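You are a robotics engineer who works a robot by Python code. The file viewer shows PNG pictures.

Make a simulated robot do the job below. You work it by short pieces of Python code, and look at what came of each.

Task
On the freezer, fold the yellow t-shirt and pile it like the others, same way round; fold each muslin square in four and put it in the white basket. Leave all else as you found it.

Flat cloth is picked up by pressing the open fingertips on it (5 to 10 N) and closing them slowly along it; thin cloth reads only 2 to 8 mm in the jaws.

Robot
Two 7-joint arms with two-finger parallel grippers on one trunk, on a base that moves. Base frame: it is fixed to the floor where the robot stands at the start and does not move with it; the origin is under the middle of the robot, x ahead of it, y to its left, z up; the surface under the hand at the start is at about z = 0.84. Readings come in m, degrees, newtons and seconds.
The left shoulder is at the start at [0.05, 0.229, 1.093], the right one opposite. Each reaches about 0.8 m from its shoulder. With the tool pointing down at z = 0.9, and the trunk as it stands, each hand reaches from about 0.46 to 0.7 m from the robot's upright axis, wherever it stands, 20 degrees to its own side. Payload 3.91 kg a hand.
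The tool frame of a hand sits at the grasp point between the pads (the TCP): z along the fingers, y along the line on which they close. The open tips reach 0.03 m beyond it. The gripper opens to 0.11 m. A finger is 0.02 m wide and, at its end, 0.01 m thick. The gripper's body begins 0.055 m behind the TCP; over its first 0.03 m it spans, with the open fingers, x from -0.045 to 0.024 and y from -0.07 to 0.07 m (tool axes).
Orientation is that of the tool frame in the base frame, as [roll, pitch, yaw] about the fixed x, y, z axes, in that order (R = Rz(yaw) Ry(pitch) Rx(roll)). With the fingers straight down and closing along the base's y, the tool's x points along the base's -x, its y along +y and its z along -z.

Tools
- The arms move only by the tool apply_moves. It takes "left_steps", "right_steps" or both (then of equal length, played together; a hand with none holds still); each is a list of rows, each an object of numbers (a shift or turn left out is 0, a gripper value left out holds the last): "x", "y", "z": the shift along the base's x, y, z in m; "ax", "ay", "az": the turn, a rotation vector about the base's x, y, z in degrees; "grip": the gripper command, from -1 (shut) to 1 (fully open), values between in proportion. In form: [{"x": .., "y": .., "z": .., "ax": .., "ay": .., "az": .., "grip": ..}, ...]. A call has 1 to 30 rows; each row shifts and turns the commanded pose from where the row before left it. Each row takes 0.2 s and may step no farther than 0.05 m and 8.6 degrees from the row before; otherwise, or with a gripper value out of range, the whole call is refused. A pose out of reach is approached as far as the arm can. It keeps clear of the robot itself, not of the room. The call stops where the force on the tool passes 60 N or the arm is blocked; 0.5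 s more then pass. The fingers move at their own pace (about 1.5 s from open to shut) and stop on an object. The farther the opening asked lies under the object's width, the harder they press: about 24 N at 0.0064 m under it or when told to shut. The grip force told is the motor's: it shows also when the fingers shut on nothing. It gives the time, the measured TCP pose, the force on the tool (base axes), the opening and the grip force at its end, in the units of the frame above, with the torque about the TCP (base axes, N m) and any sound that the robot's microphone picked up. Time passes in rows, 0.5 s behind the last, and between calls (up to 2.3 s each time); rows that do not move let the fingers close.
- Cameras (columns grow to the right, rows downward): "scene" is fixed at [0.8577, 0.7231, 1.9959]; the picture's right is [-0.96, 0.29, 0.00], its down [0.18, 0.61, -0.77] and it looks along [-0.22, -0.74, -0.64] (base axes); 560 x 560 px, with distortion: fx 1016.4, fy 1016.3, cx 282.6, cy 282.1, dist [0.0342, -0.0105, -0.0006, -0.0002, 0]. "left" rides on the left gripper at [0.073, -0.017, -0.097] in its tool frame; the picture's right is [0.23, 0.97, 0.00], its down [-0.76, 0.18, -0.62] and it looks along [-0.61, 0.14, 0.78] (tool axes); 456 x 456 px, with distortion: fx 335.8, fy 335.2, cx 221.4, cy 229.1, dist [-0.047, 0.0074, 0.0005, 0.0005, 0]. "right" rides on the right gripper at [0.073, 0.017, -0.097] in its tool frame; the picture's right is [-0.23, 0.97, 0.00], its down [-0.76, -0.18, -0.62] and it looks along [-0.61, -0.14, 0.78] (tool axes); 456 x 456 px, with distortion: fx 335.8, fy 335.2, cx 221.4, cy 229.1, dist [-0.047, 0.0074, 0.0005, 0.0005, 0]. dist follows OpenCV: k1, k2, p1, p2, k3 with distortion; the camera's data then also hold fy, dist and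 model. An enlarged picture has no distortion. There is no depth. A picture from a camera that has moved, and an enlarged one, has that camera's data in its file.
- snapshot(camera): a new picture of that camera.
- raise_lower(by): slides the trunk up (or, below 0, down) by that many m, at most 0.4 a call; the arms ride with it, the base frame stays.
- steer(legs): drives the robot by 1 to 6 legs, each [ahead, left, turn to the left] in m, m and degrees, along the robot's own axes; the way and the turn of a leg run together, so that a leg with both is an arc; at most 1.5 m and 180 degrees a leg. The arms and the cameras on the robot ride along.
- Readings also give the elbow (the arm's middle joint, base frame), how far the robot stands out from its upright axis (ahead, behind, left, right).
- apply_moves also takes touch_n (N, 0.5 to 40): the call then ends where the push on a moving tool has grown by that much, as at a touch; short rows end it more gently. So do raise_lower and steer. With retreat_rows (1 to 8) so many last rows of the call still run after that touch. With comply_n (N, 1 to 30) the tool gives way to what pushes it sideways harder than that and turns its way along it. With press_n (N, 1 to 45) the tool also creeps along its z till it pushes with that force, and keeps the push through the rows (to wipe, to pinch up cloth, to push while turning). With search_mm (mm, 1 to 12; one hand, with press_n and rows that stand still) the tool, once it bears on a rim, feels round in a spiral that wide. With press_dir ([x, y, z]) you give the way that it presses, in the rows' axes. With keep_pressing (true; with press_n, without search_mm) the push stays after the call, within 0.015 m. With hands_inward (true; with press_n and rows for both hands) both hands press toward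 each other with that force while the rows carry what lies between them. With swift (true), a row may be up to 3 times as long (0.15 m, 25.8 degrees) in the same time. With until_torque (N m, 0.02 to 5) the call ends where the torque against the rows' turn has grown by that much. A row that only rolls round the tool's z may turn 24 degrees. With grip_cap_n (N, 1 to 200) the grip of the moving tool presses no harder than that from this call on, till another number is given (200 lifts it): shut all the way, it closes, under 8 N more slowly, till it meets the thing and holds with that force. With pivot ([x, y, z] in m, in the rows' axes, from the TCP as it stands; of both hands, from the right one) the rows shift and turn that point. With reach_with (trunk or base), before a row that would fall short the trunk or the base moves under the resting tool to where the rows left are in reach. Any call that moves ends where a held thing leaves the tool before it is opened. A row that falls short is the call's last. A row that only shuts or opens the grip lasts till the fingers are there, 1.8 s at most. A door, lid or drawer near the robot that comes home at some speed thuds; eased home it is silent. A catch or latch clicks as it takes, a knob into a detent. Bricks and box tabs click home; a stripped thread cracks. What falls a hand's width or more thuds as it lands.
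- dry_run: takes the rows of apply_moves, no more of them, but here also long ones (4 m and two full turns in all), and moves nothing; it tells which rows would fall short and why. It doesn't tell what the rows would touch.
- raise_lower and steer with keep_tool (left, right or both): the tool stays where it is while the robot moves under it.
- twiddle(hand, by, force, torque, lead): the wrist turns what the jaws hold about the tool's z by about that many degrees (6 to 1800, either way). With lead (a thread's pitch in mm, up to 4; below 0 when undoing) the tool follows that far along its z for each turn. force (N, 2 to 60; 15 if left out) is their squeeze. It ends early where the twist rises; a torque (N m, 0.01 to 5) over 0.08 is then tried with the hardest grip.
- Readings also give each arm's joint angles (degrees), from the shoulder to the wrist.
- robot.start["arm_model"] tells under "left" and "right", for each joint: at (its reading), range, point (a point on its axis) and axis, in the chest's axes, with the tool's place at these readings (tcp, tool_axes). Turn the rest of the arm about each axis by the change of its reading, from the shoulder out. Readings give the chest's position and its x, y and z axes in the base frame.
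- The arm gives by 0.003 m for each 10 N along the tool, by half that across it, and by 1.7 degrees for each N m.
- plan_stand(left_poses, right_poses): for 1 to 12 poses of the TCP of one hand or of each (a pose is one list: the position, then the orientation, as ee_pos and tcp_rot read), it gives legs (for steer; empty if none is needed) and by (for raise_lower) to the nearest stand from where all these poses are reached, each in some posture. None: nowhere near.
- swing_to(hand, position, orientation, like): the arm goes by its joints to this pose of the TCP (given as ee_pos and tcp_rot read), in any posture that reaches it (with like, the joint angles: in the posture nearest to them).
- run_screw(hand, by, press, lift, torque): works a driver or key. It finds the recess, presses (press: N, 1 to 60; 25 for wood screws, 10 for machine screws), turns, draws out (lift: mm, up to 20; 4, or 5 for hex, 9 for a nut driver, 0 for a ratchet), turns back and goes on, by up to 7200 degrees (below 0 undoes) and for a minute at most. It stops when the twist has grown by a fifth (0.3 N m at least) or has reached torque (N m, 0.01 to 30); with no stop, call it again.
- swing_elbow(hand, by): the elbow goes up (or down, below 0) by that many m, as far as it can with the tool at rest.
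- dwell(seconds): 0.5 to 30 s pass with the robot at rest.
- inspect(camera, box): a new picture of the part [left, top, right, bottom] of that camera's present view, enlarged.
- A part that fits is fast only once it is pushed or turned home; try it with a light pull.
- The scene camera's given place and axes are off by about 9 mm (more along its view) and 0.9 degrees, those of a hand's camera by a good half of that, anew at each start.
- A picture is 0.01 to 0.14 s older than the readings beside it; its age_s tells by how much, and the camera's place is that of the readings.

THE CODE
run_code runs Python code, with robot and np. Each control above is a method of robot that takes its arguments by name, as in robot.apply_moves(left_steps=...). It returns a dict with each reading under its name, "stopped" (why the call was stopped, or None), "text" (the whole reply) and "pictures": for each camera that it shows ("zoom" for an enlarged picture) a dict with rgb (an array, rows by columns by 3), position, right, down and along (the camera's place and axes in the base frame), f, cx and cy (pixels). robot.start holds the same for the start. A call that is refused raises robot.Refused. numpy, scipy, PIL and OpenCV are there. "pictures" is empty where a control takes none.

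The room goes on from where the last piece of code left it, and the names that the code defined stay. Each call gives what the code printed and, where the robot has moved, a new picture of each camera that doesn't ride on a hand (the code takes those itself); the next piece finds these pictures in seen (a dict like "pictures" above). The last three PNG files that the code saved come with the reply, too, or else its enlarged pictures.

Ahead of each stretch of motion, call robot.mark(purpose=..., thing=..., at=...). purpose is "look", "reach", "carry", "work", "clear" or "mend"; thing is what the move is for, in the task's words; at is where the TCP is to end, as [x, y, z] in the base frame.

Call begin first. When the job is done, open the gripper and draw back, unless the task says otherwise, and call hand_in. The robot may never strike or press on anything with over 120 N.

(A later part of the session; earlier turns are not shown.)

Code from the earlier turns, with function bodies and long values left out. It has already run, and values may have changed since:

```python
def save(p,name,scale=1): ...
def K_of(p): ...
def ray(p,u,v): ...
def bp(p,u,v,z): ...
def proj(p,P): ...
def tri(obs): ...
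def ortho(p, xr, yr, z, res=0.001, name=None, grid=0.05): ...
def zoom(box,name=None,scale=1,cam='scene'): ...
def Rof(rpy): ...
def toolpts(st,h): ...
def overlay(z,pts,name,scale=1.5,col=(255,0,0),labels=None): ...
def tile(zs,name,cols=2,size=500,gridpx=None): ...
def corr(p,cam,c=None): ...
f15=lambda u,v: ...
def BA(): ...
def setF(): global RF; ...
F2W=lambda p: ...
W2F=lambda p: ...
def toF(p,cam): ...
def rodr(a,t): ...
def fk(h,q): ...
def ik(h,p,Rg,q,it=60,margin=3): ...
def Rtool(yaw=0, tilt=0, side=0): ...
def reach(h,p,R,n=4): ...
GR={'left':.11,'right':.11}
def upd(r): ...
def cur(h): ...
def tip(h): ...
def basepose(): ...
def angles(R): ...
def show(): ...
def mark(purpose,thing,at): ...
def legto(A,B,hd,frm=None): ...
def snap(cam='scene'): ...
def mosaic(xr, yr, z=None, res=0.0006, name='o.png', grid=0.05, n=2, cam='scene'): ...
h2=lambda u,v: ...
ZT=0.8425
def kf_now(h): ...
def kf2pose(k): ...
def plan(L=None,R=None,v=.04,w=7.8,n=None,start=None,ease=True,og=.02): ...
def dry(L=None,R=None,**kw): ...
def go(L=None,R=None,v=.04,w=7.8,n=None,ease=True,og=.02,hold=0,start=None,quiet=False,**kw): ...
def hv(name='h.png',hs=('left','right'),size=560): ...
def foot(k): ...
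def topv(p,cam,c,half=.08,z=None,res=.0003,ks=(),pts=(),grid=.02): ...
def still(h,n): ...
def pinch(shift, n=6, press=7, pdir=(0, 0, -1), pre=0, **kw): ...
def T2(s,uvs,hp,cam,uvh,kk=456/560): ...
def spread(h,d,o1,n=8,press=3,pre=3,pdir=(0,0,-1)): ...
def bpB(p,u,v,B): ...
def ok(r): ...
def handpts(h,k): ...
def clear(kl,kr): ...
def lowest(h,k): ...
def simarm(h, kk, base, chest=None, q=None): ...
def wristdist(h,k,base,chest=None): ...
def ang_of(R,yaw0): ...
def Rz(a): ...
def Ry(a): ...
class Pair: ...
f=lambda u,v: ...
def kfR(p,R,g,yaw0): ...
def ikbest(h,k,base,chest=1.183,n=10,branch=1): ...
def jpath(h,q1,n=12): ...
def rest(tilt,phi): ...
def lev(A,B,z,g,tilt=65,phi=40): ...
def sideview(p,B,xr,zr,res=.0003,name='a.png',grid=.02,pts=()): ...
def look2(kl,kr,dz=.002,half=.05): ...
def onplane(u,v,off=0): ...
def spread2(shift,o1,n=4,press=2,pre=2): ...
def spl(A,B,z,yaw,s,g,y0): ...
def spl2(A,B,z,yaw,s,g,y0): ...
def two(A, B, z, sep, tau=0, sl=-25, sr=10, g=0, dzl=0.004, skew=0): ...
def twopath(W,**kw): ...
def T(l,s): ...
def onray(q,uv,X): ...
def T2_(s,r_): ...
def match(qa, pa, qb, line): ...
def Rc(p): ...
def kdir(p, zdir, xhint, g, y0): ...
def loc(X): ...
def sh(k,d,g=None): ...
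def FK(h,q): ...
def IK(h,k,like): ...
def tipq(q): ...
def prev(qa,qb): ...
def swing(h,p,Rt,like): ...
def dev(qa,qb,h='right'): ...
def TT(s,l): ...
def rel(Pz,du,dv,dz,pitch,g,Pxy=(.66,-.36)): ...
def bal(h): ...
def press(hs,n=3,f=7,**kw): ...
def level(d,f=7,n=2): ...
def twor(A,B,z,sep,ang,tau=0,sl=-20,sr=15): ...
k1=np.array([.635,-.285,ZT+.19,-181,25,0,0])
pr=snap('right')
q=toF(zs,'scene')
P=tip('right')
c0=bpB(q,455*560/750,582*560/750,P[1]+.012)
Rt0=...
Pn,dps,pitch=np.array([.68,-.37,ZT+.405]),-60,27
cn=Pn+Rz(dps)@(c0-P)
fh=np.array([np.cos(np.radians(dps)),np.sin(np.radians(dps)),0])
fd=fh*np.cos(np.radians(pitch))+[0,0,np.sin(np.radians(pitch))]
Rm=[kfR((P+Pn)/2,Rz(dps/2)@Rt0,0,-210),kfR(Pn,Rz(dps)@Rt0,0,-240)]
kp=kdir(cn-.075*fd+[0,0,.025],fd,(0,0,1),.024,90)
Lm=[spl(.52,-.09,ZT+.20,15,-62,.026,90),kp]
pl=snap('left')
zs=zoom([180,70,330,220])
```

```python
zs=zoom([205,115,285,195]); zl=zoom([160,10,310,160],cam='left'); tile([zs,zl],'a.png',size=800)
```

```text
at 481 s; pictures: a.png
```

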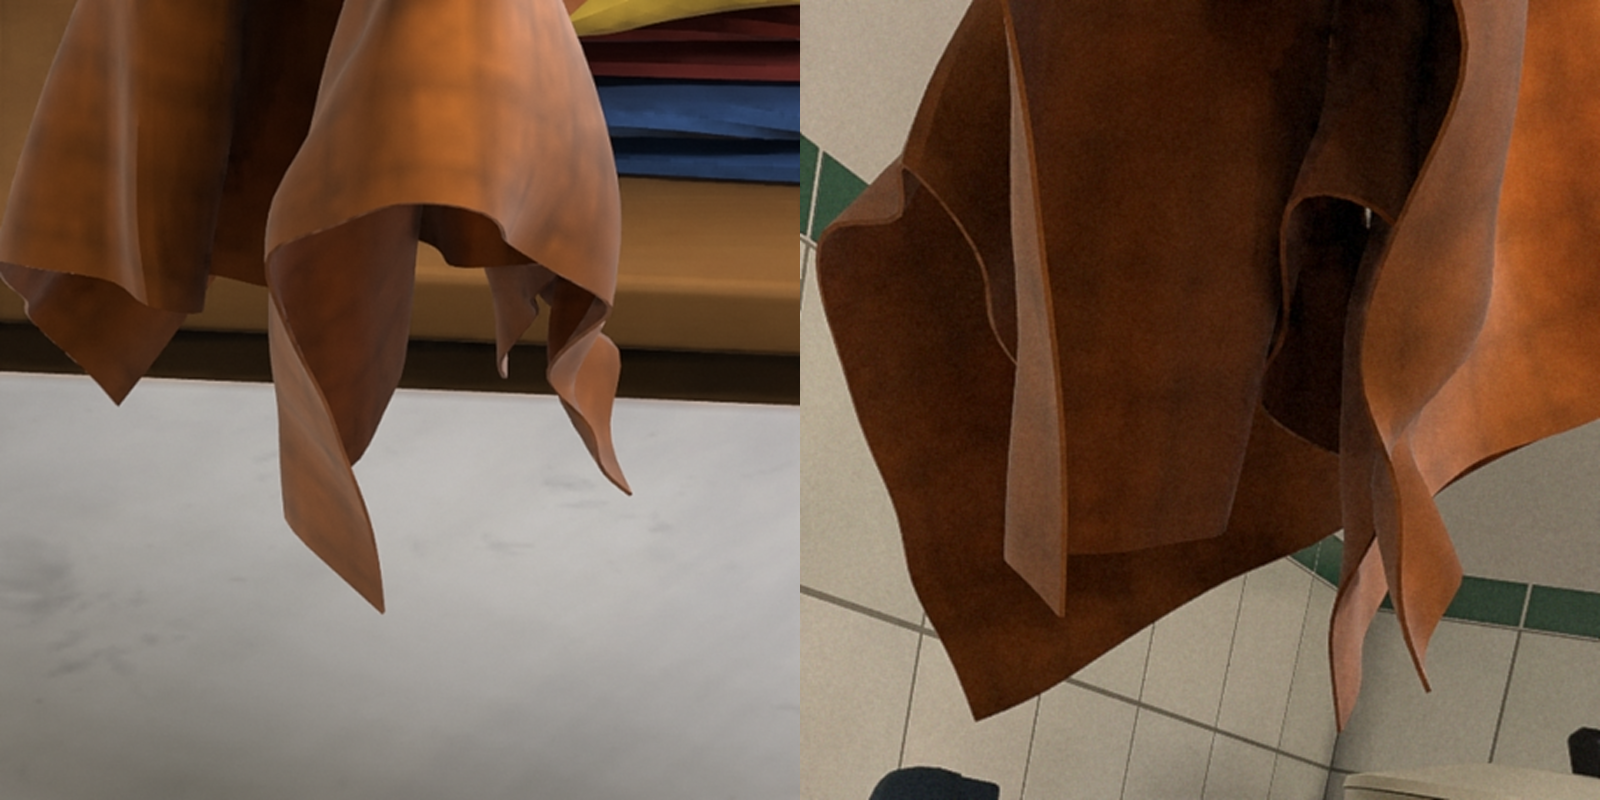

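```python
qs=toF(zs,'scene'); ql=toF(zl,'left'); p_,R_=kf2pose(kf_now('left')); t_=tip('left')
def TL(s,l):
    X,e=TT(s,l); return onray(ql,((l[0]-800)*.57,l[1]*.57),X),e[0]
D={}
for nm,s_,l_ in (('Ca',(384,612),(1062,616)),('hem',(285,517),(1005,560)),('hem2',(358,463),(1225,533)),('edge',(272,255),(1005,10))):
    X,e=TL(s_,l_); D[nm]=X; print(nm,np.round(X-[0,0,ZT],4),loc(X),round(e,4))
for p in ((365,505),(325,400)):
    X,e=match(qs,np.array(p)*.7,ql,(np.array([(1062,616),(1062,420),(1045,250),(1012,30)])-[800,0])*.57); print('edge',np.round(X-[0,0,ZT],4),loc(X),e)
```

```text
Ca [ 0.6718 -0.3169  0.263 ] [ 0.0009 -0.0077  0.0598] 0.0024
hem [ 0.6885 -0.3316  0.2701] [-0.0023 -0.0147  0.0818] 0.0025
hem2 [ 0.6654 -0.3438  0.2789] [0.0061 0.0113 0.0849] 0.0092
edge [ 0.6915 -0.3153  0.3249] [ 0.0522 -0.0257  0.0953] 0.0001
edge [ 0.6802 -0.3311  0.2698] [-0.0005 -0.0078  0.0776] 7.315658452044945e-06
edge [ 0.6869 -0.3385  0.284 ] [ 0.0077 -0.0099  0.0927] 2.239510564308334e-06
at 481 s; pictures: none, as the robot has not moved
```

```python
tg=t_+R_@np.array([.007,-.0115,.078]); fd=R_[:,2]
k2=kfR(tg,R_,.022,90); k15=kfR(tg-.035*fd,R_,.022,90)
assert ok(dry([k15,k2],None))
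mark('mend','orange muslin square: take a hanging corner',k2[:3])
r=go([k15,k2],None,v=.025,hold=1)
zs=zoom([205,115,305,215]); zl=zoom([140,80,310,250],cam='left'); tile([zs,zl],'a.png',size=800)
```

```text
N 4 every row is in reach
t 482.2 stopped None base [ 0.16  -0.188  2.7  ] chest 1.184 out [0.55, 0.3, 0.3, 0.4]
  left tip [ 0.6821 -0.3266  1.1203] ang [  75.3   26.3 -120.2] F [ 0.5  0.8 -0.1] w 0.022 gf 0.1 q [32.5, 1.8, -44.6, 89.7, -38.2, 14.1, -111.2] el [0.38 0.04 0.93]
  right tip [ 0.6801 -0.3694  1.2472] ang [116.8  12.3 -21.8] F [ 0.1 -0.4 -0.4] w 0.002 gf 21.8 q [137.3, 22.0, -114.7, 76.3, -71.7, 104.9, 106.2] el [ 0.43 -0.51  1.4 ]
at 482 s; pictures: scene, a.png
```

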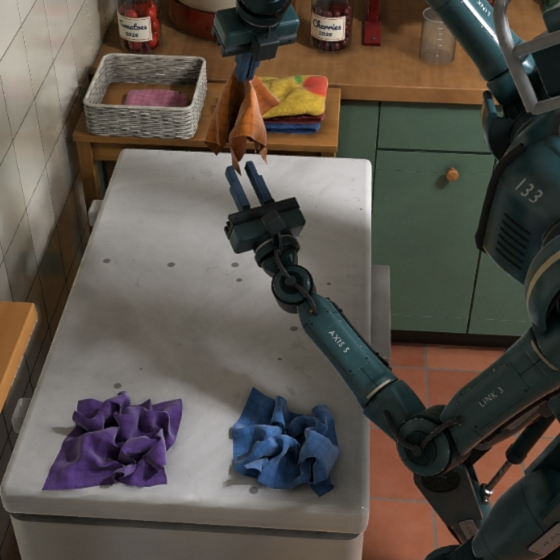

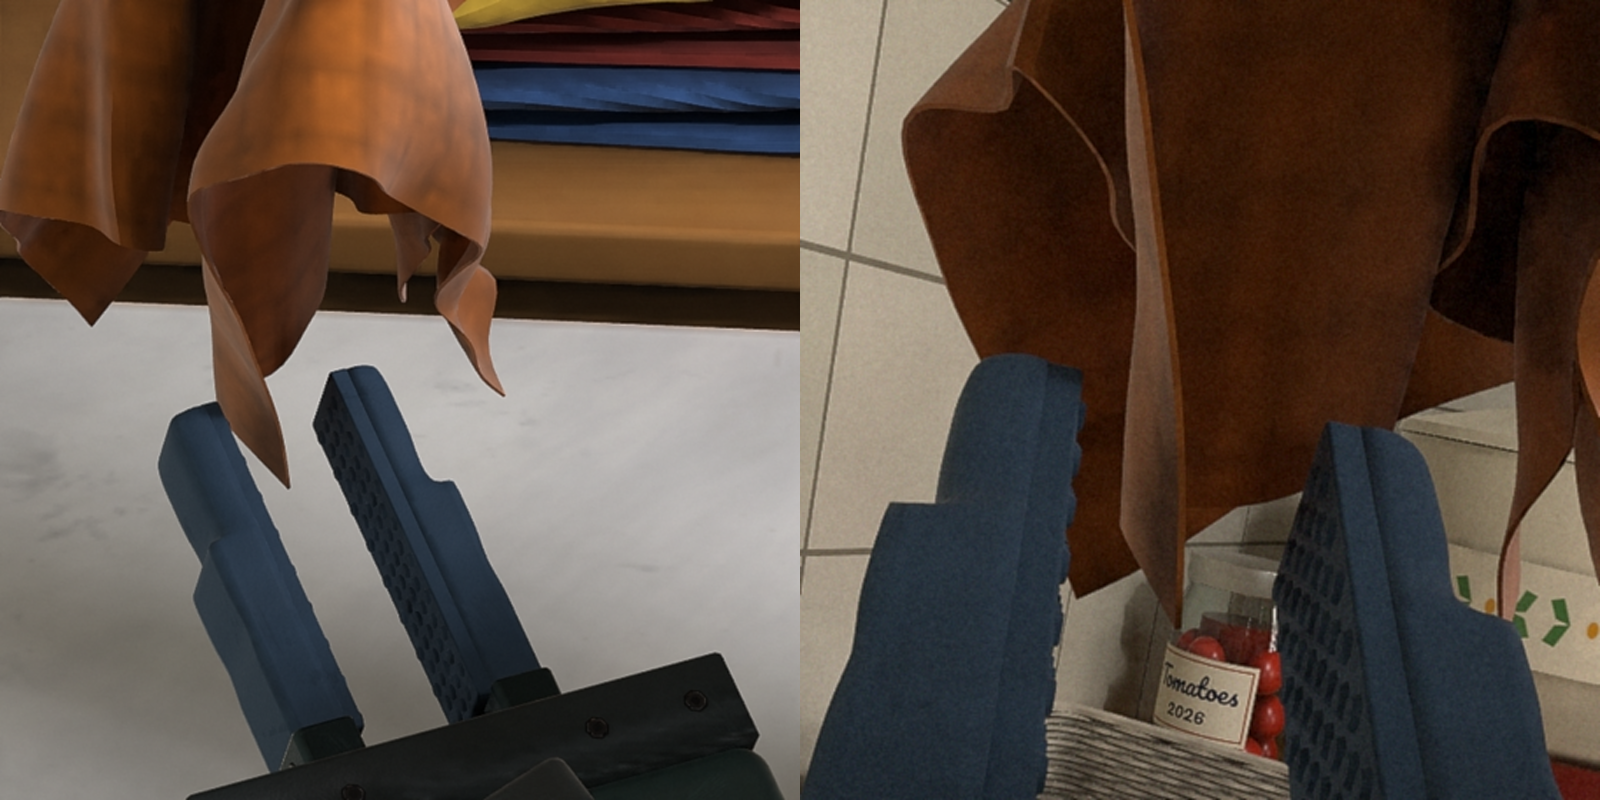

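```python
qs=toF(zs,'scene'); ql=toF(zl,'left'); p_,R_=kf2pose(kf_now('left')); t_=tip('left')
for nm,s_,l_ in (('Ca',(289,487),(1180,628)),('hem',(217,405),(1120,525)),('fing',(334,372),(1332,422))):
    X,e=TL(s_,l_); print(nm,loc(X),round(e,4))
```

```text
Ca [-0.005   0.0007 -0.0178] 0.0027
hem [-0.0104 -0.0044  0.006 ] 0.0025
fing [ 0.0123  0.0106 -0.0066] 0.002
at 482 s; pictures: none, as the robot has not moved
```

```python
dv=F2W(R_@np.array([0,-.001,.003]))
r=upd(robot.apply_moves(left_steps=[dict(x=float(dv[0]),y=float(dv[1]),z=float(dv[2]),grip=-1),dict(grip=-1),dict(grip=-1)],grip_cap_n=20)); GR['left']=0.; show()
zs=zoom([205,115,305,215]); zl=zoom([140,80,310,250],cam='left'); tile([zs,zl],'a.png',size=700)
kr0=kf_now('right')
La=[spl(.665,-.27,ZT+.31,25,-95,0,90),spl(.66,-.225,ZT+.375,15,-62,0,90)]
print([round(np.linalg.norm(k[:3]-tip('right')),3) for k in La],[round(clear(k,kr0),3) for k in La])
Lb=[spl(.655,-.20,ZT+.385,5,-30,0,90),spl(.67,-.18,ZT+.385,-15,10,0,90),spl(.69,-.17,ZT+.385,-35,40,0,90)]
Rb=[sh(kr0,[-.005,-.05,.02],.024),np.array([.63,-.47,ZT+.33,-170,5,25,.03]),spl(.60,-.40,ZT+.19,-25,80,.03,-90)]
print([round(clear(a,b),3) for a,b in zip(Lb,Rb)])
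r=dry(La+Lb,[kr0,kr0]+Rb)
```

```text
t 483.0 stopped None base [ 0.16  -0.188  2.7  ] chest 1.184 out [0.55, 0.3, 0.3, 0.4]
  left tip [ 0.6841 -0.3281  1.1214] ang [  75.3   26.3 -120.2] F [ 0.6  1.2 -0.2] w 0.0018 gf 13.4 q [32.9, 1.5, -44.6, 89.2, -38.2, 14.1, -111.1] el [0.38 0.04 0.93]
  right tip [ 0.68   -0.3695  1.2472] ang [116.7  12.3 -21.8] F [ 0.  -0.3 -0.4] w 0.002 gf 21.0 q [137.3, 22.0, -114.7, 76.3, -71.7, 104.9, 106.2] el [ 0.43 -0.51  1.4 ]
[np.float64(0.138), np.float64(0.149)] [np.float64(0.125), np.float64(0.082)]
[np.float64(0.068), np.float64(0.146), np.float64(0.214)]
N 42 every row is in reach
at 484 s; pictures: scene, a.png
```

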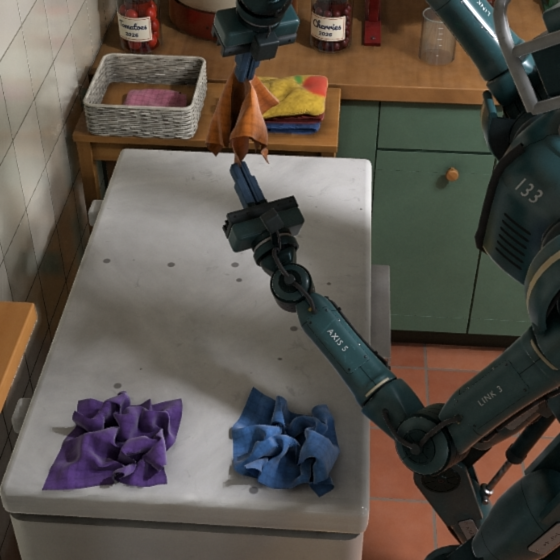

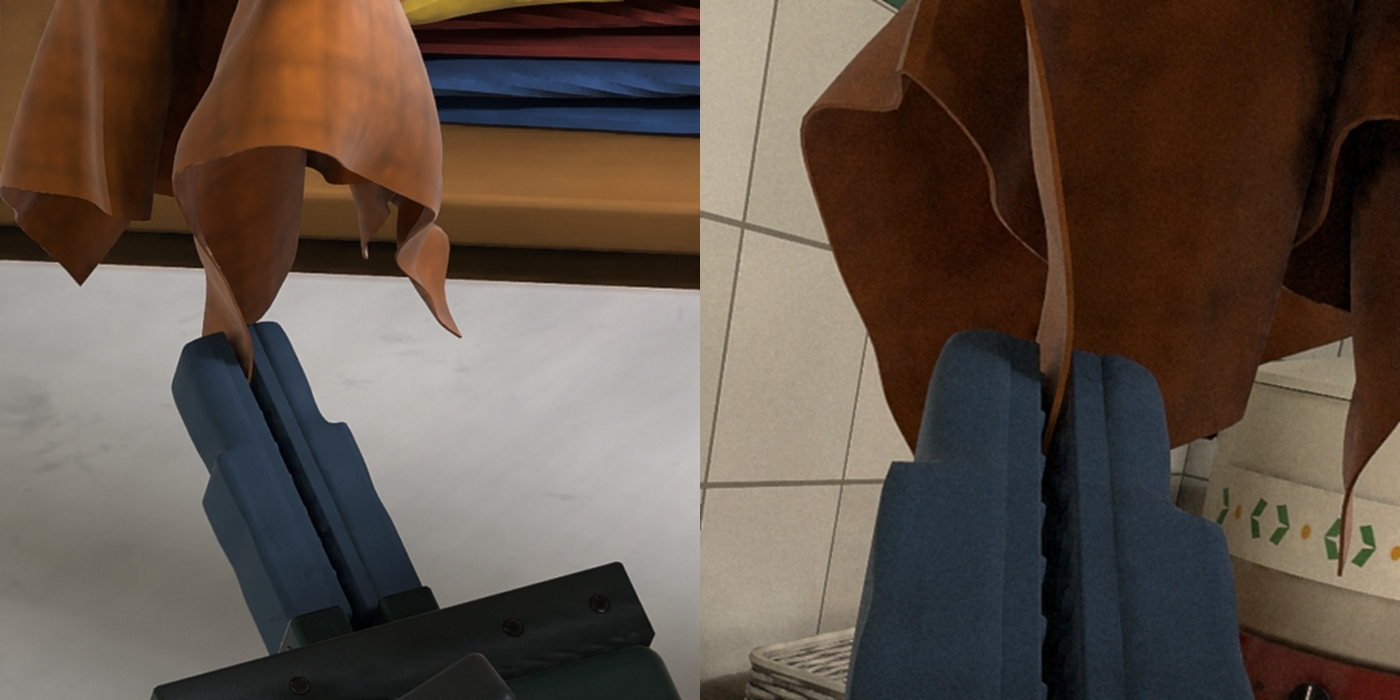

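```python
La=[spl(.668,-.285,ZT+.31,25,-95,0,90),spl(.662,-.24,ZT+.375,15,-65,0,90)]
out,ks=plan(La,None); print(np.round(np.linalg.norm(ks['left'][:,:3]-tip('right'),axis=1),3),[round(clear(k,kr0),3) for k in La])
Lb=[spl(.655,-.205,ZT+.385,5,-32,0,90),spl(.665,-.19,ZT+.385,-12,8,0,90),spl(.68,-.19,ZT+.385,-28,36,0,90)]
Rb=[sh(kr0,[-.005,-.06,.02],.024),np.array([.63,-.48,ZT+.33,-170,5,25,.03]),spl(.61,-.38,ZT+.19,-25,82,.03,-90)]
assert ok(dry(La+Lb,[kr0,kr0]+Rb))
mark('mend','orange muslin square: hang it from one corner',Lb[-1][:3])
r=go(La,None,v=.035,quiet=True)
r=upd(robot.apply_moves(right_steps=[dict(grip=.024/.055-1)])); GR['right']=.024
r=go(Lb,Rb,hold=2)
r=upd(robot.dwell(seconds=2))
pl,pr=hv(); z=zoom([130,130,370,370],'z.png')
```

```text
[0.132 0.131 0.129 0.128 0.127 0.128 0.129 0.132 0.134] [np.float64(0.115), np.float64(0.075)]
N 42 every row is in reach
t 495.6 stopped None base [ 0.16  -0.188  2.7  ] chest 1.1851 out [0.55, 0.3, 0.3, 0.6]
  left tip [ 0.6801 -0.1901  1.2282] ang [66.7 15.9 32.8] F [-0.3  0.4 -0.8] w 0.0016 gf 23.9 q [127.6, -20.0, -110.8, 40.6, -76.6, 111.3, -72.4] el [ 0.44 -0.07  1.35]
  right tip [ 0.6103 -0.3797  1.0329] ang [-93.7  25.   81.1] F [ 0.2 -0.6 -0.3] w 0.0299 gf 0.1 q [82.1, 85.5, -105.7, 116.0, 8.3, 31.1, -117.3] el [ 0.28 -0.72  1.17]
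at 498 s; pictures: scene, h.png, z.png
```

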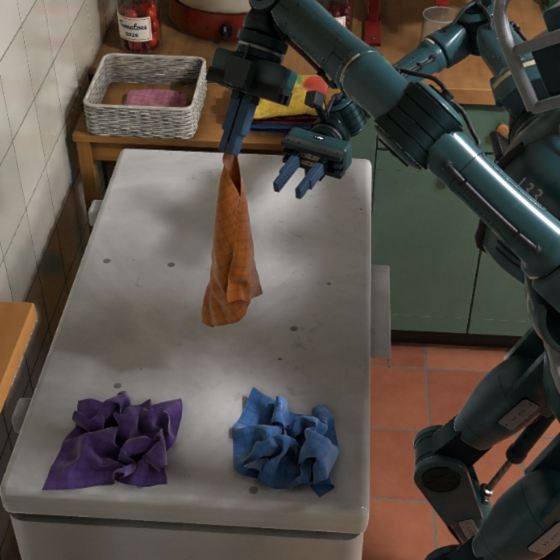

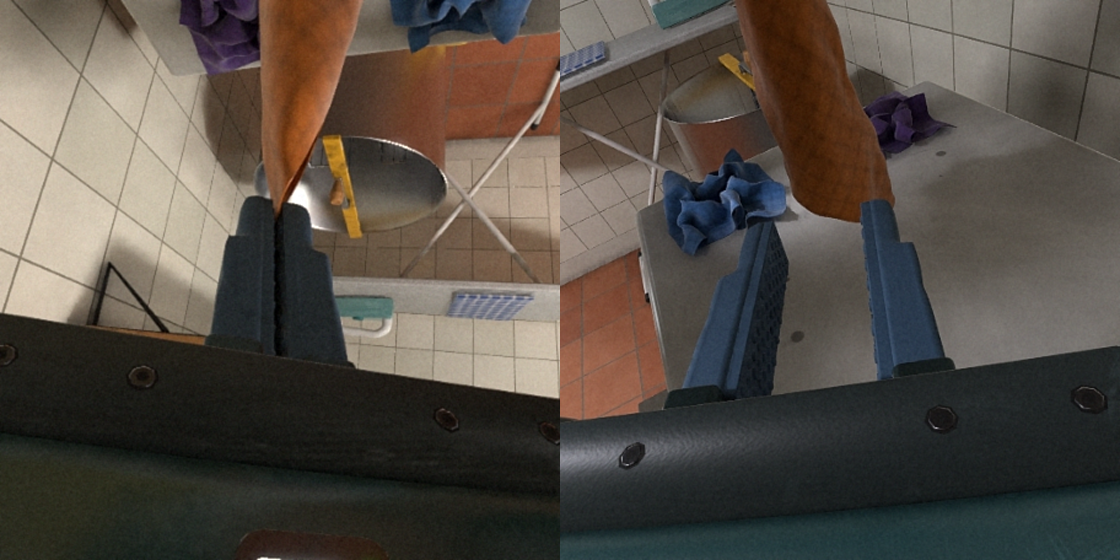

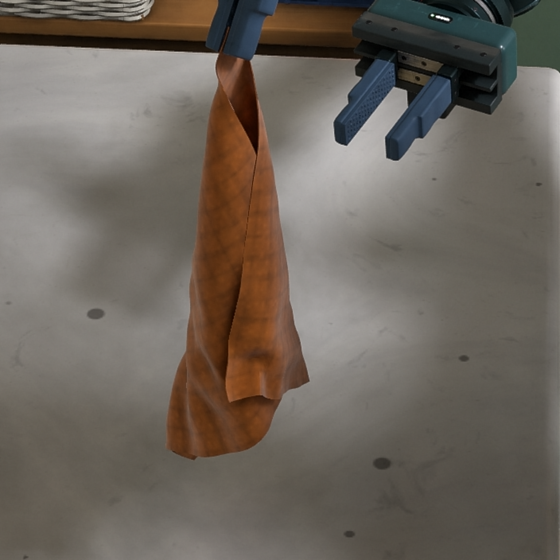

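```python
zs=zoom([190,250,275,335]); zr=zoom([130,30,300,200],cam='right'); tile([zs,zr],'a.png',size=800)
```

```text
at 498 s; pictures: a.png
```

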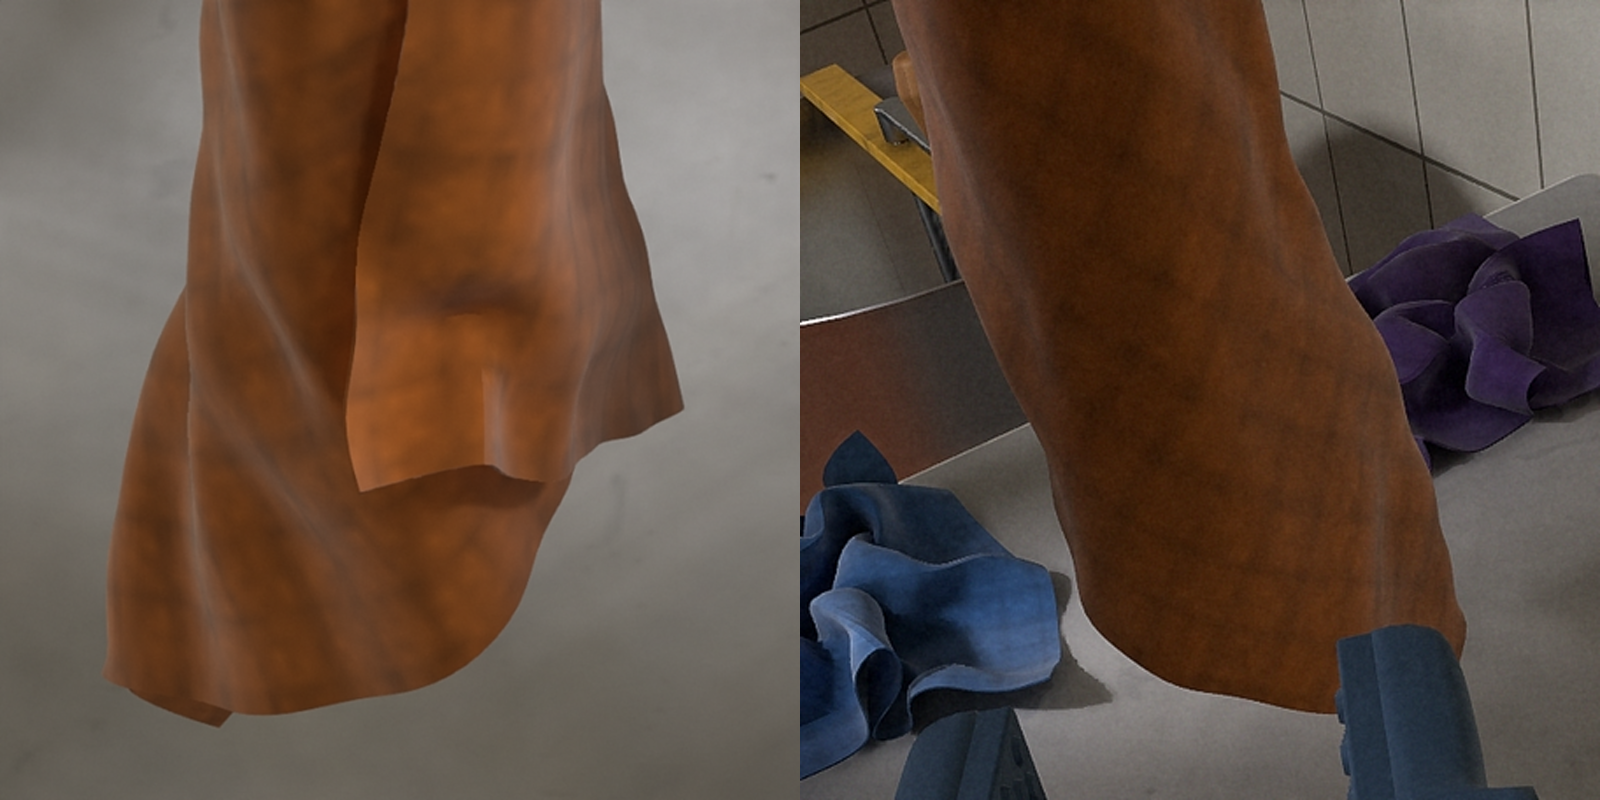

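```python
def kpsi(P_,psi,s): return kfR([P_[0],P_[1],ZT+P_[2]],Rz(psi)@Rtool(90,0,s),0,90+psi)
for fin in (200,215):
  for Ps in ([(.65,-.17,.375),(.60,-.20,.365),(.61,-.27,.365),(.66,-.33,.37)],[(.65,-.14,.375),(.58,-.16,.365),(.60,-.25,.365),(.68,-.33,.37)]):
    Lk=[kpsi(Ps[0],20,20),kpsi(Ps[1],80,8),kpsi(Ps[2],140,15),kpsi(Ps[3],fin,30)]
    print(fin,Ps[1]); r=dry(Lk,None)
```

```text
200 (0.6, -0.2, 0.365)
N 32 left hand would fall short: row 3, 4, 5, 6, 7, 8, 9, 10, 11, 12, 13, 14, 15, 16, 17, 18, 19, 20, 21, 22, 23, 24, 25, 26, 27, 28, 29, 30 (row 3: the arm would meet the robot's body; short by 0.007 m and 10.0 degrees; another posture of the arm reaches the last pose; with reach_with the robot looks for a place from which the rows are in reach)
200 (0.58, -0.16, 0.365)
N 32 every row is in reach
215 (0.6, -0.2, 0.365)
N 33 left hand would fall short: row 3, 4, 5, 6, 7, 8, 9, 10, 11, 12, 13, 14, 15, 16, 17, 18, 19, 20, 21, 22, 23, 24, 25, 26, 27, 28 (row 3: the arm would meet the robot's body; short by 0.008 m and 11.0 degrees; another posture of the arm reaches the last pose; with reach_with the robot looks for a place from which the rows are in reach)
215 (0.58, -0.16, 0.365)
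N 33 every row is in reach
at 498 s; pictures: scene
```

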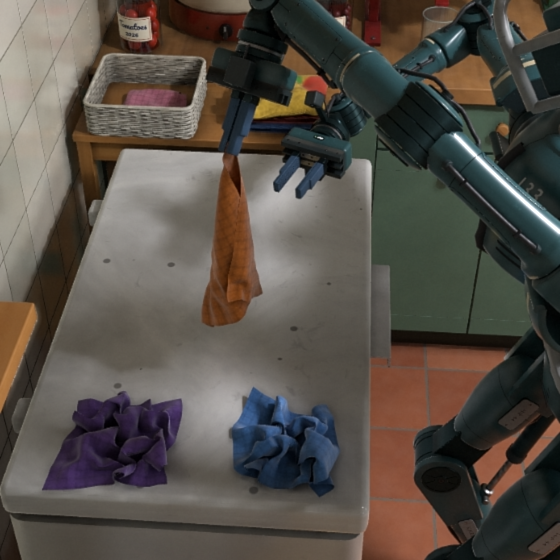

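```python
Ps=[(.65,-.14,.378),(.58,-.16,.372),(.60,-.25,.37),(.68,-.33,.375)]
Lk=[kpsi(Ps[0],20,20),kpsi(Ps[1],80,8),kpsi(Ps[2],140,15),kpsi(Ps[3],212,30)]
kr0=kf_now('right'); kre=spl(.605,-.46,ZT+.17,-35,84,.026,-90)
Rk=[kr0+(kre-kr0)*t for t in(.3,.6,.85,1)]
assert ok(dry(Lk,Rk))
mark('mend','orange muslin square: turn the next corner to the right hand',Lk[-1][:3])
r=go(Lk,Rk,hold=2)
r=upd(robot.dwell(seconds=2))
pl,pr=hv(); z=zoom([140,90,380,330],'z.png')
```

```text
N 33 every row is in reach
t 505.3 stopped None base [ 0.16  -0.188  2.7  ] chest 1.1841 out [0.55, 0.3, 0.3, 0.6]
  left tip [ 0.6802 -0.3301  1.2176] ang [-61.9  15.5 -26.4] F [ 0.3 -0.1 -0.6] w 0.0016 gf 24.1 q [141.2, -12.0, -131.6, 59.0, -13.2, 56.7, 163.9] el [ 0.4  -0.03  1.41]
  right tip [ 0.6052 -0.4604  1.0125] ang [-94.   34.6  82.8] F [-0.1 -0.1 -0.3] w 0.0268 gf 0.1 q [78.0, 94.2, -107.9, 112.4, 18.7, 37.2, -129.9] el [ 0.23 -0.73  1.18]
at 508 s; pictures: scene, h.png, z.png
```

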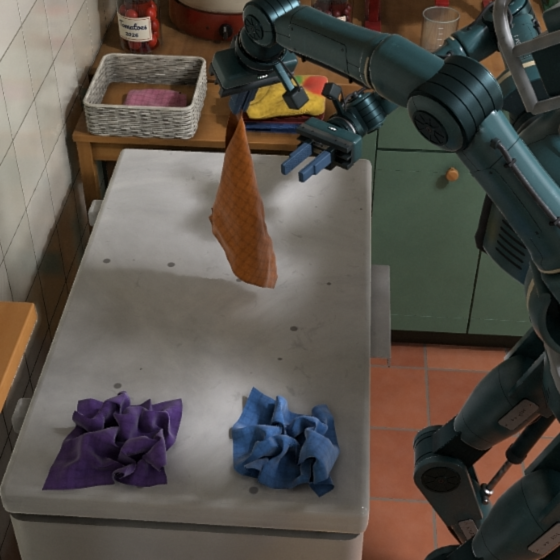

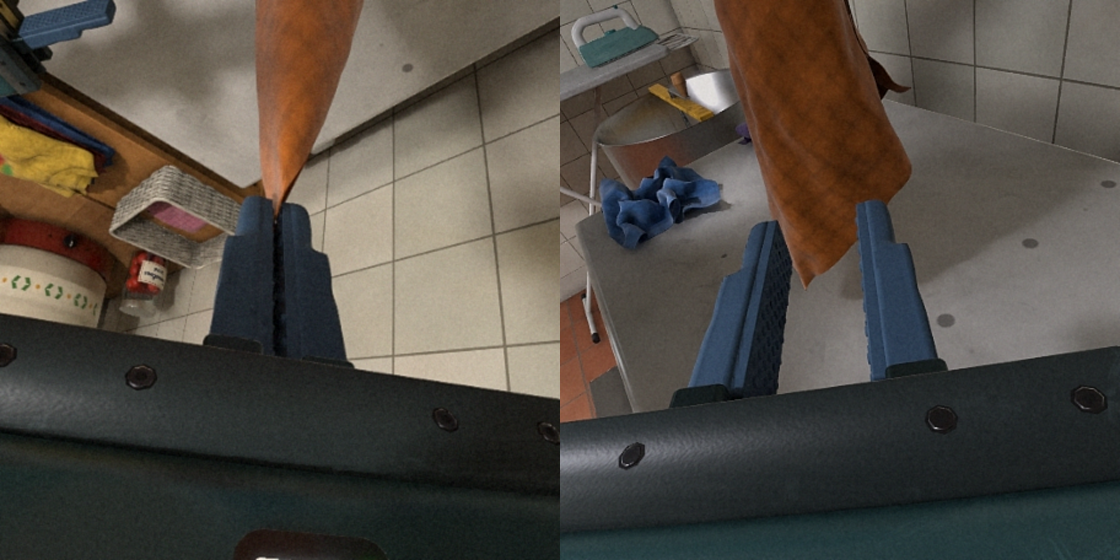

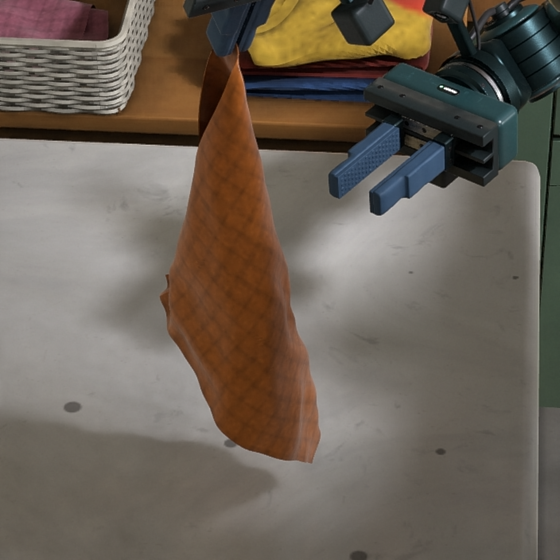

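```python
zs=zoom([185,180,255,250]); zr=zoom([205,0,325,120],cam='right'); tile([zs,zr],'a.png',size=800)
```

```text
at 509 s; pictures: a.png
```

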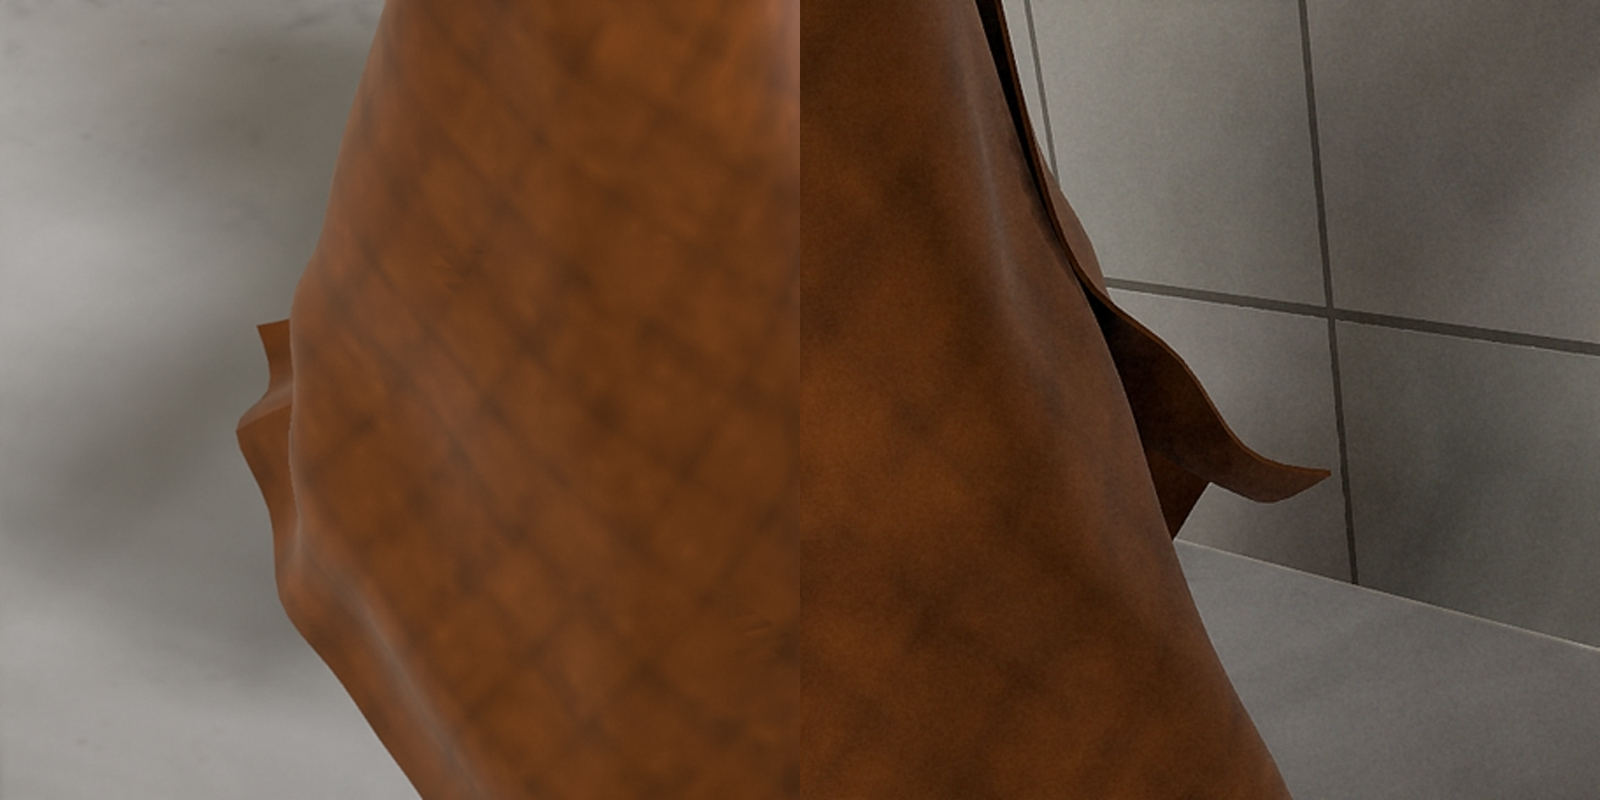

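```python
qs=toF(zs,'scene'); qr=toF(zr,'right')
def TR(s,l):
    X,e=tri([(qs,s[0]*.7,s[1]*.7),(qr,(l[0]-800)*.57,l[1]*.57)]); return onray(qr,((l[0]-800)*.57,l[1]*.57),X),e[0]
for nm,s_,l_ in (('C',(258,326),(1331,474)),('h1',(270,385),(1268,502)),('h2',(237,432),(1210,482)),('h3',(275,540),(1173,540))):
    X,e=TR(s_,l_); D[nm]=X; print(nm,np.round(X-[0,0,ZT],4),round(e,4),round(np.linalg.norm(X-tip('left')),3))
# the free edge above the corner, taken at the depth that keeps it within the cloth's length
for l_ in ((1260,456),(1190,370),(1110,300),(1050,200)):
    w=ray(qr,(l_[0]-800)*.57,l_[1]*.57); w/=np.linalg.norm(w); o=qr['position']
    print(l_,[np.round(o+w*s-[0,0,ZT],3).tolist() for s in(.25,.265,.28)])
print(np.linalg.norm(D['C']-qr['position']))
```

```text
C [ 0.7393 -0.3648  0.1566] 0.0017 0.229
h1 [ 0.7366 -0.3559  0.1529] 0.0017 0.231
h2 [ 0.7384 -0.3428  0.1526] 0.0026 0.23
h3 [ 0.737  -0.3353  0.1443] 0.0006 0.238
(1260, 456) [[0.708, -0.39, 0.175], [0.717, -0.379, 0.17], [0.726, -0.368, 0.164]]
(1190, 370) [[0.705, -0.384, 0.183], [0.714, -0.372, 0.179], [0.723, -0.361, 0.174]]
(1110, 300) [[0.701, -0.377, 0.191], [0.709, -0.366, 0.187], [0.718, -0.354, 0.183]]
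(1050, 200) [[0.699, -0.373, 0.201], [0.707, -0.361, 0.197], [0.716, -0.349, 0.193]]
0.29346410637768516
at 509 s; pictures: none, as the robot has not moved
```

```python
fd=np.array([.24,.97,.0]); fd/=np.linalg.norm(fd); xh=np.array([-.64,.16,.75])
tg=np.array([.7325,-.3465,ZT+.1625])
k2=kdir(tg,fd,xh,.022,-90); k1=kdir(tg-.05*fd,fd,xh,.024,-90); print(np.round(k2,2))
kl2,kr2=two(.62,-.275,.285,.212,5,sl=-25,sr=15)
Lu=[kpsi((.65,-.27,.355),140,12),kpsi((.63,-.21,.33),70,-5),kl2]
Ru=[kdir([.70,-.375,ZT+.187],(.1,.97,-.2),(-.3,.2,.9),0,-90),spl(.66,-.39,ZT+.23,0,52,0,-90),kr2]
kl0=kf_now('left')
out,ks=plan(Lu,Ru,start={'left':kl0,'right':k2}); print(np.round(np.linalg.norm(ks['left'][:,:3]-ks['right'][:,:3],axis=1),3),round(min(clear(a,b) for a,b in zip(ks['left'],ks['right'])),3))
r=dry([kl0,kl0]+Lu,[k1,k2]+Ru)
```

```text
[ 7.300e-01 -3.500e-01  1.010e+00 -4.867e+01  1.390e+01  9.000e+01
  2.000e-02]
[0.219 0.218 0.216 0.214 0.212 0.21  0.209 0.207 0.206 0.205 0.204 0.204
 0.204 0.204 0.204 0.205 0.206 0.207 0.207 0.208 0.208 0.208 0.208 0.209
 0.209 0.209 0.21  0.211 0.211 0.212 0.212] 0.104
N 55 every row is in reach
at 509 s; pictures: scene
```

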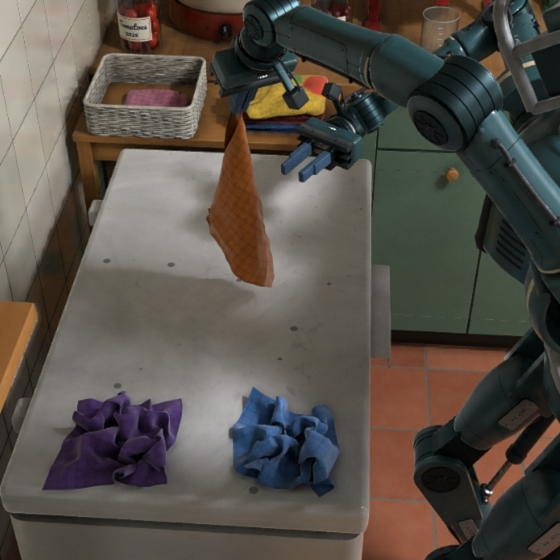

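```python
km=(kf_now('right')+k1)/2; km[1]-=.01
mark('mend','orange muslin square: take the next corner',k2[:3])
r=go(None,[km,k1],hold=1)
zs=zoom([175,150,275,250]); zr=zoom([130,70,310,250],cam='right'); tile([zs,zr],'a.png',size=800)
```

```text
t 510.8 stopped None base [ 0.16  -0.188  2.7  ] chest 1.1841 out [0.58, 0.3, 0.3, 0.55]
  left tip [ 0.6802 -0.3301  1.2174] ang [-61.9  15.5 -26.4] F [ 0.4  0.4 -0.6] w 0.0016 gf 24.0 q [141.2, -12.1, -131.6, 59.0, -13.2, 56.7, 163.8] el [ 0.4  -0.03  1.41]
  right tip [ 0.7201 -0.3943  1.0047] ang [-48.8  13.9  90.2] F [ 0.3 -0.2 -0.6] w 0.0239 gf 0.0 q [78.5, 58.7, -107.5, 72.2, 18.2, 63.5, -162.7] el [ 0.41 -0.66  1.14]
at 511 s; pictures: scene, a.png
```

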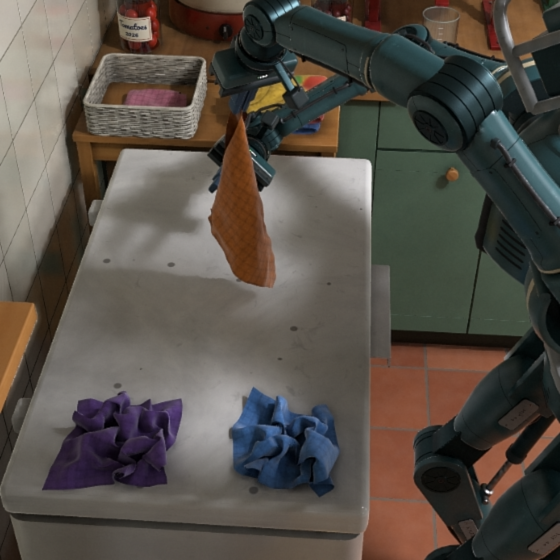

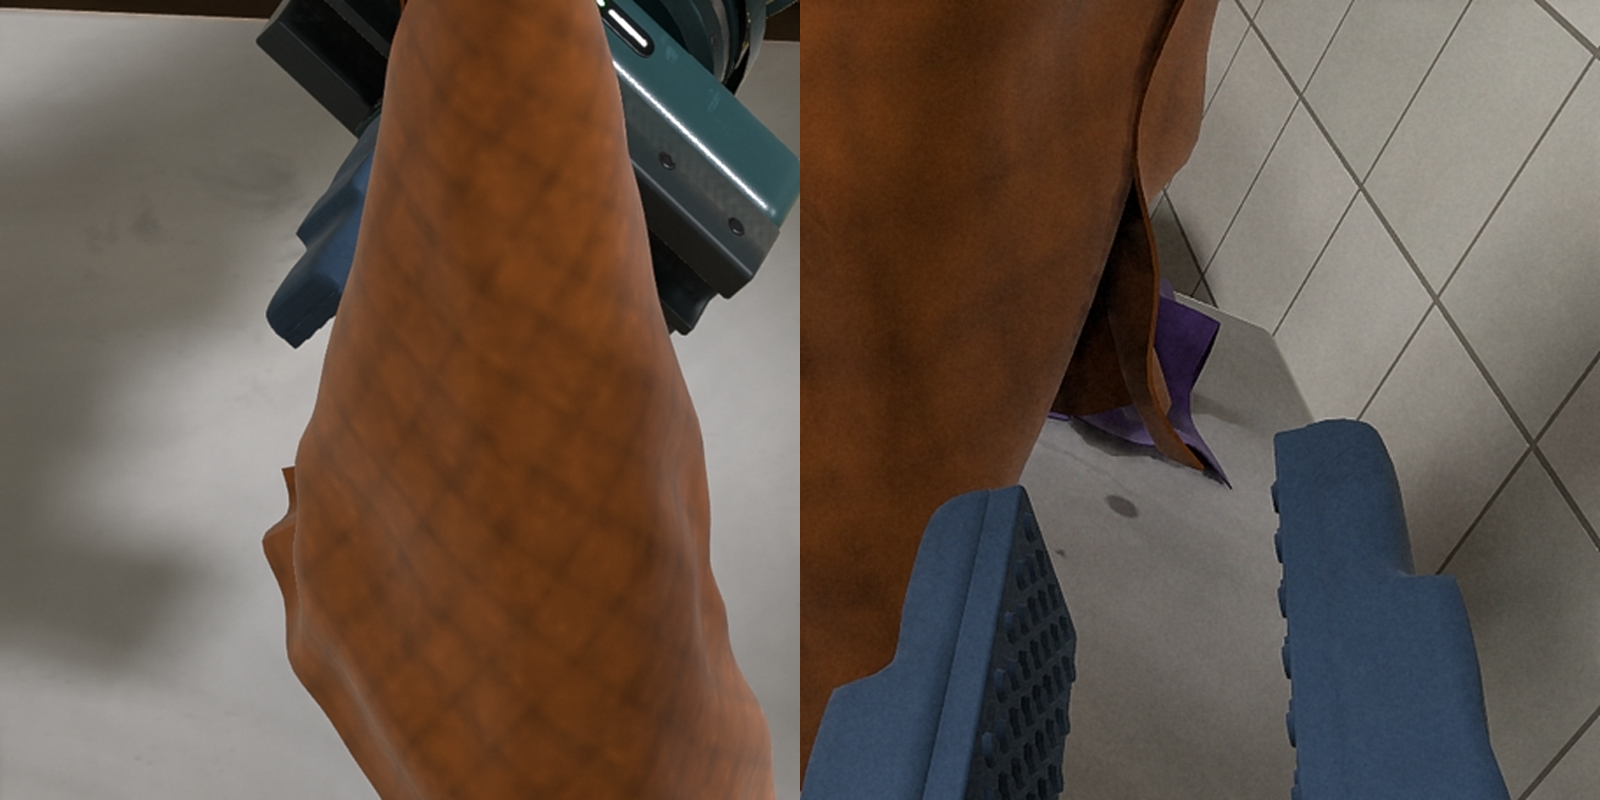

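```python
import inspect
zs=zoom([175,150,275,250]); zr=zoom([130,70,310,250],cam='right')
qs=toF(zs,'scene');qr=toF(zr,'right')
tile([zs,zr],'a.png',size=800)
tile([snap('scene'),snap('right'),snap('left')],'b.png',cols=3,size=560)
print(zs['rgb'].shape,zr['rgb'].shape); show()
print(np.round(k1,4),np.round(k2,4))
```

```text
(560, 560, 3) (456, 456, 3)
t 510.8 stopped None base [ 0.16  -0.188  2.7  ] chest 1.1841 out [0.58, 0.3, 0.3, 0.55]
  left tip [ 0.6802 -0.3301  1.2174] ang [-61.9  15.5 -26.4] F [ 0.4  0.4 -0.6] w 0.0016 gf 24.0 q [141.2, -12.1, -131.6, 59.0, -13.2, 56.7, 163.8] el [ 0.4  -0.03  1.41]
  right tip [ 0.7201 -0.3943  1.0047] ang [-48.8  13.9  90.2] F [ 0.3 -0.2 -0.6] w 0.0239 gf 0.0 q [78.5, 58.7, -107.5, 72.2, 18.2, 63.5, -162.7] el [ 0.41 -0.66  1.14]
[ 7.20500e-01 -3.95000e-01  1.00500e+00 -4.86654e+01  1.38972e+01
  9.00000e+01  2.40000e-02] [ 7.32500e-01 -3.46500e-01  1.00500e+00 -4.86654e+01  1.38972e+01
  9.00000e+01  2.20000e-02]
at 511 s; pictures: a.png, b.png
```

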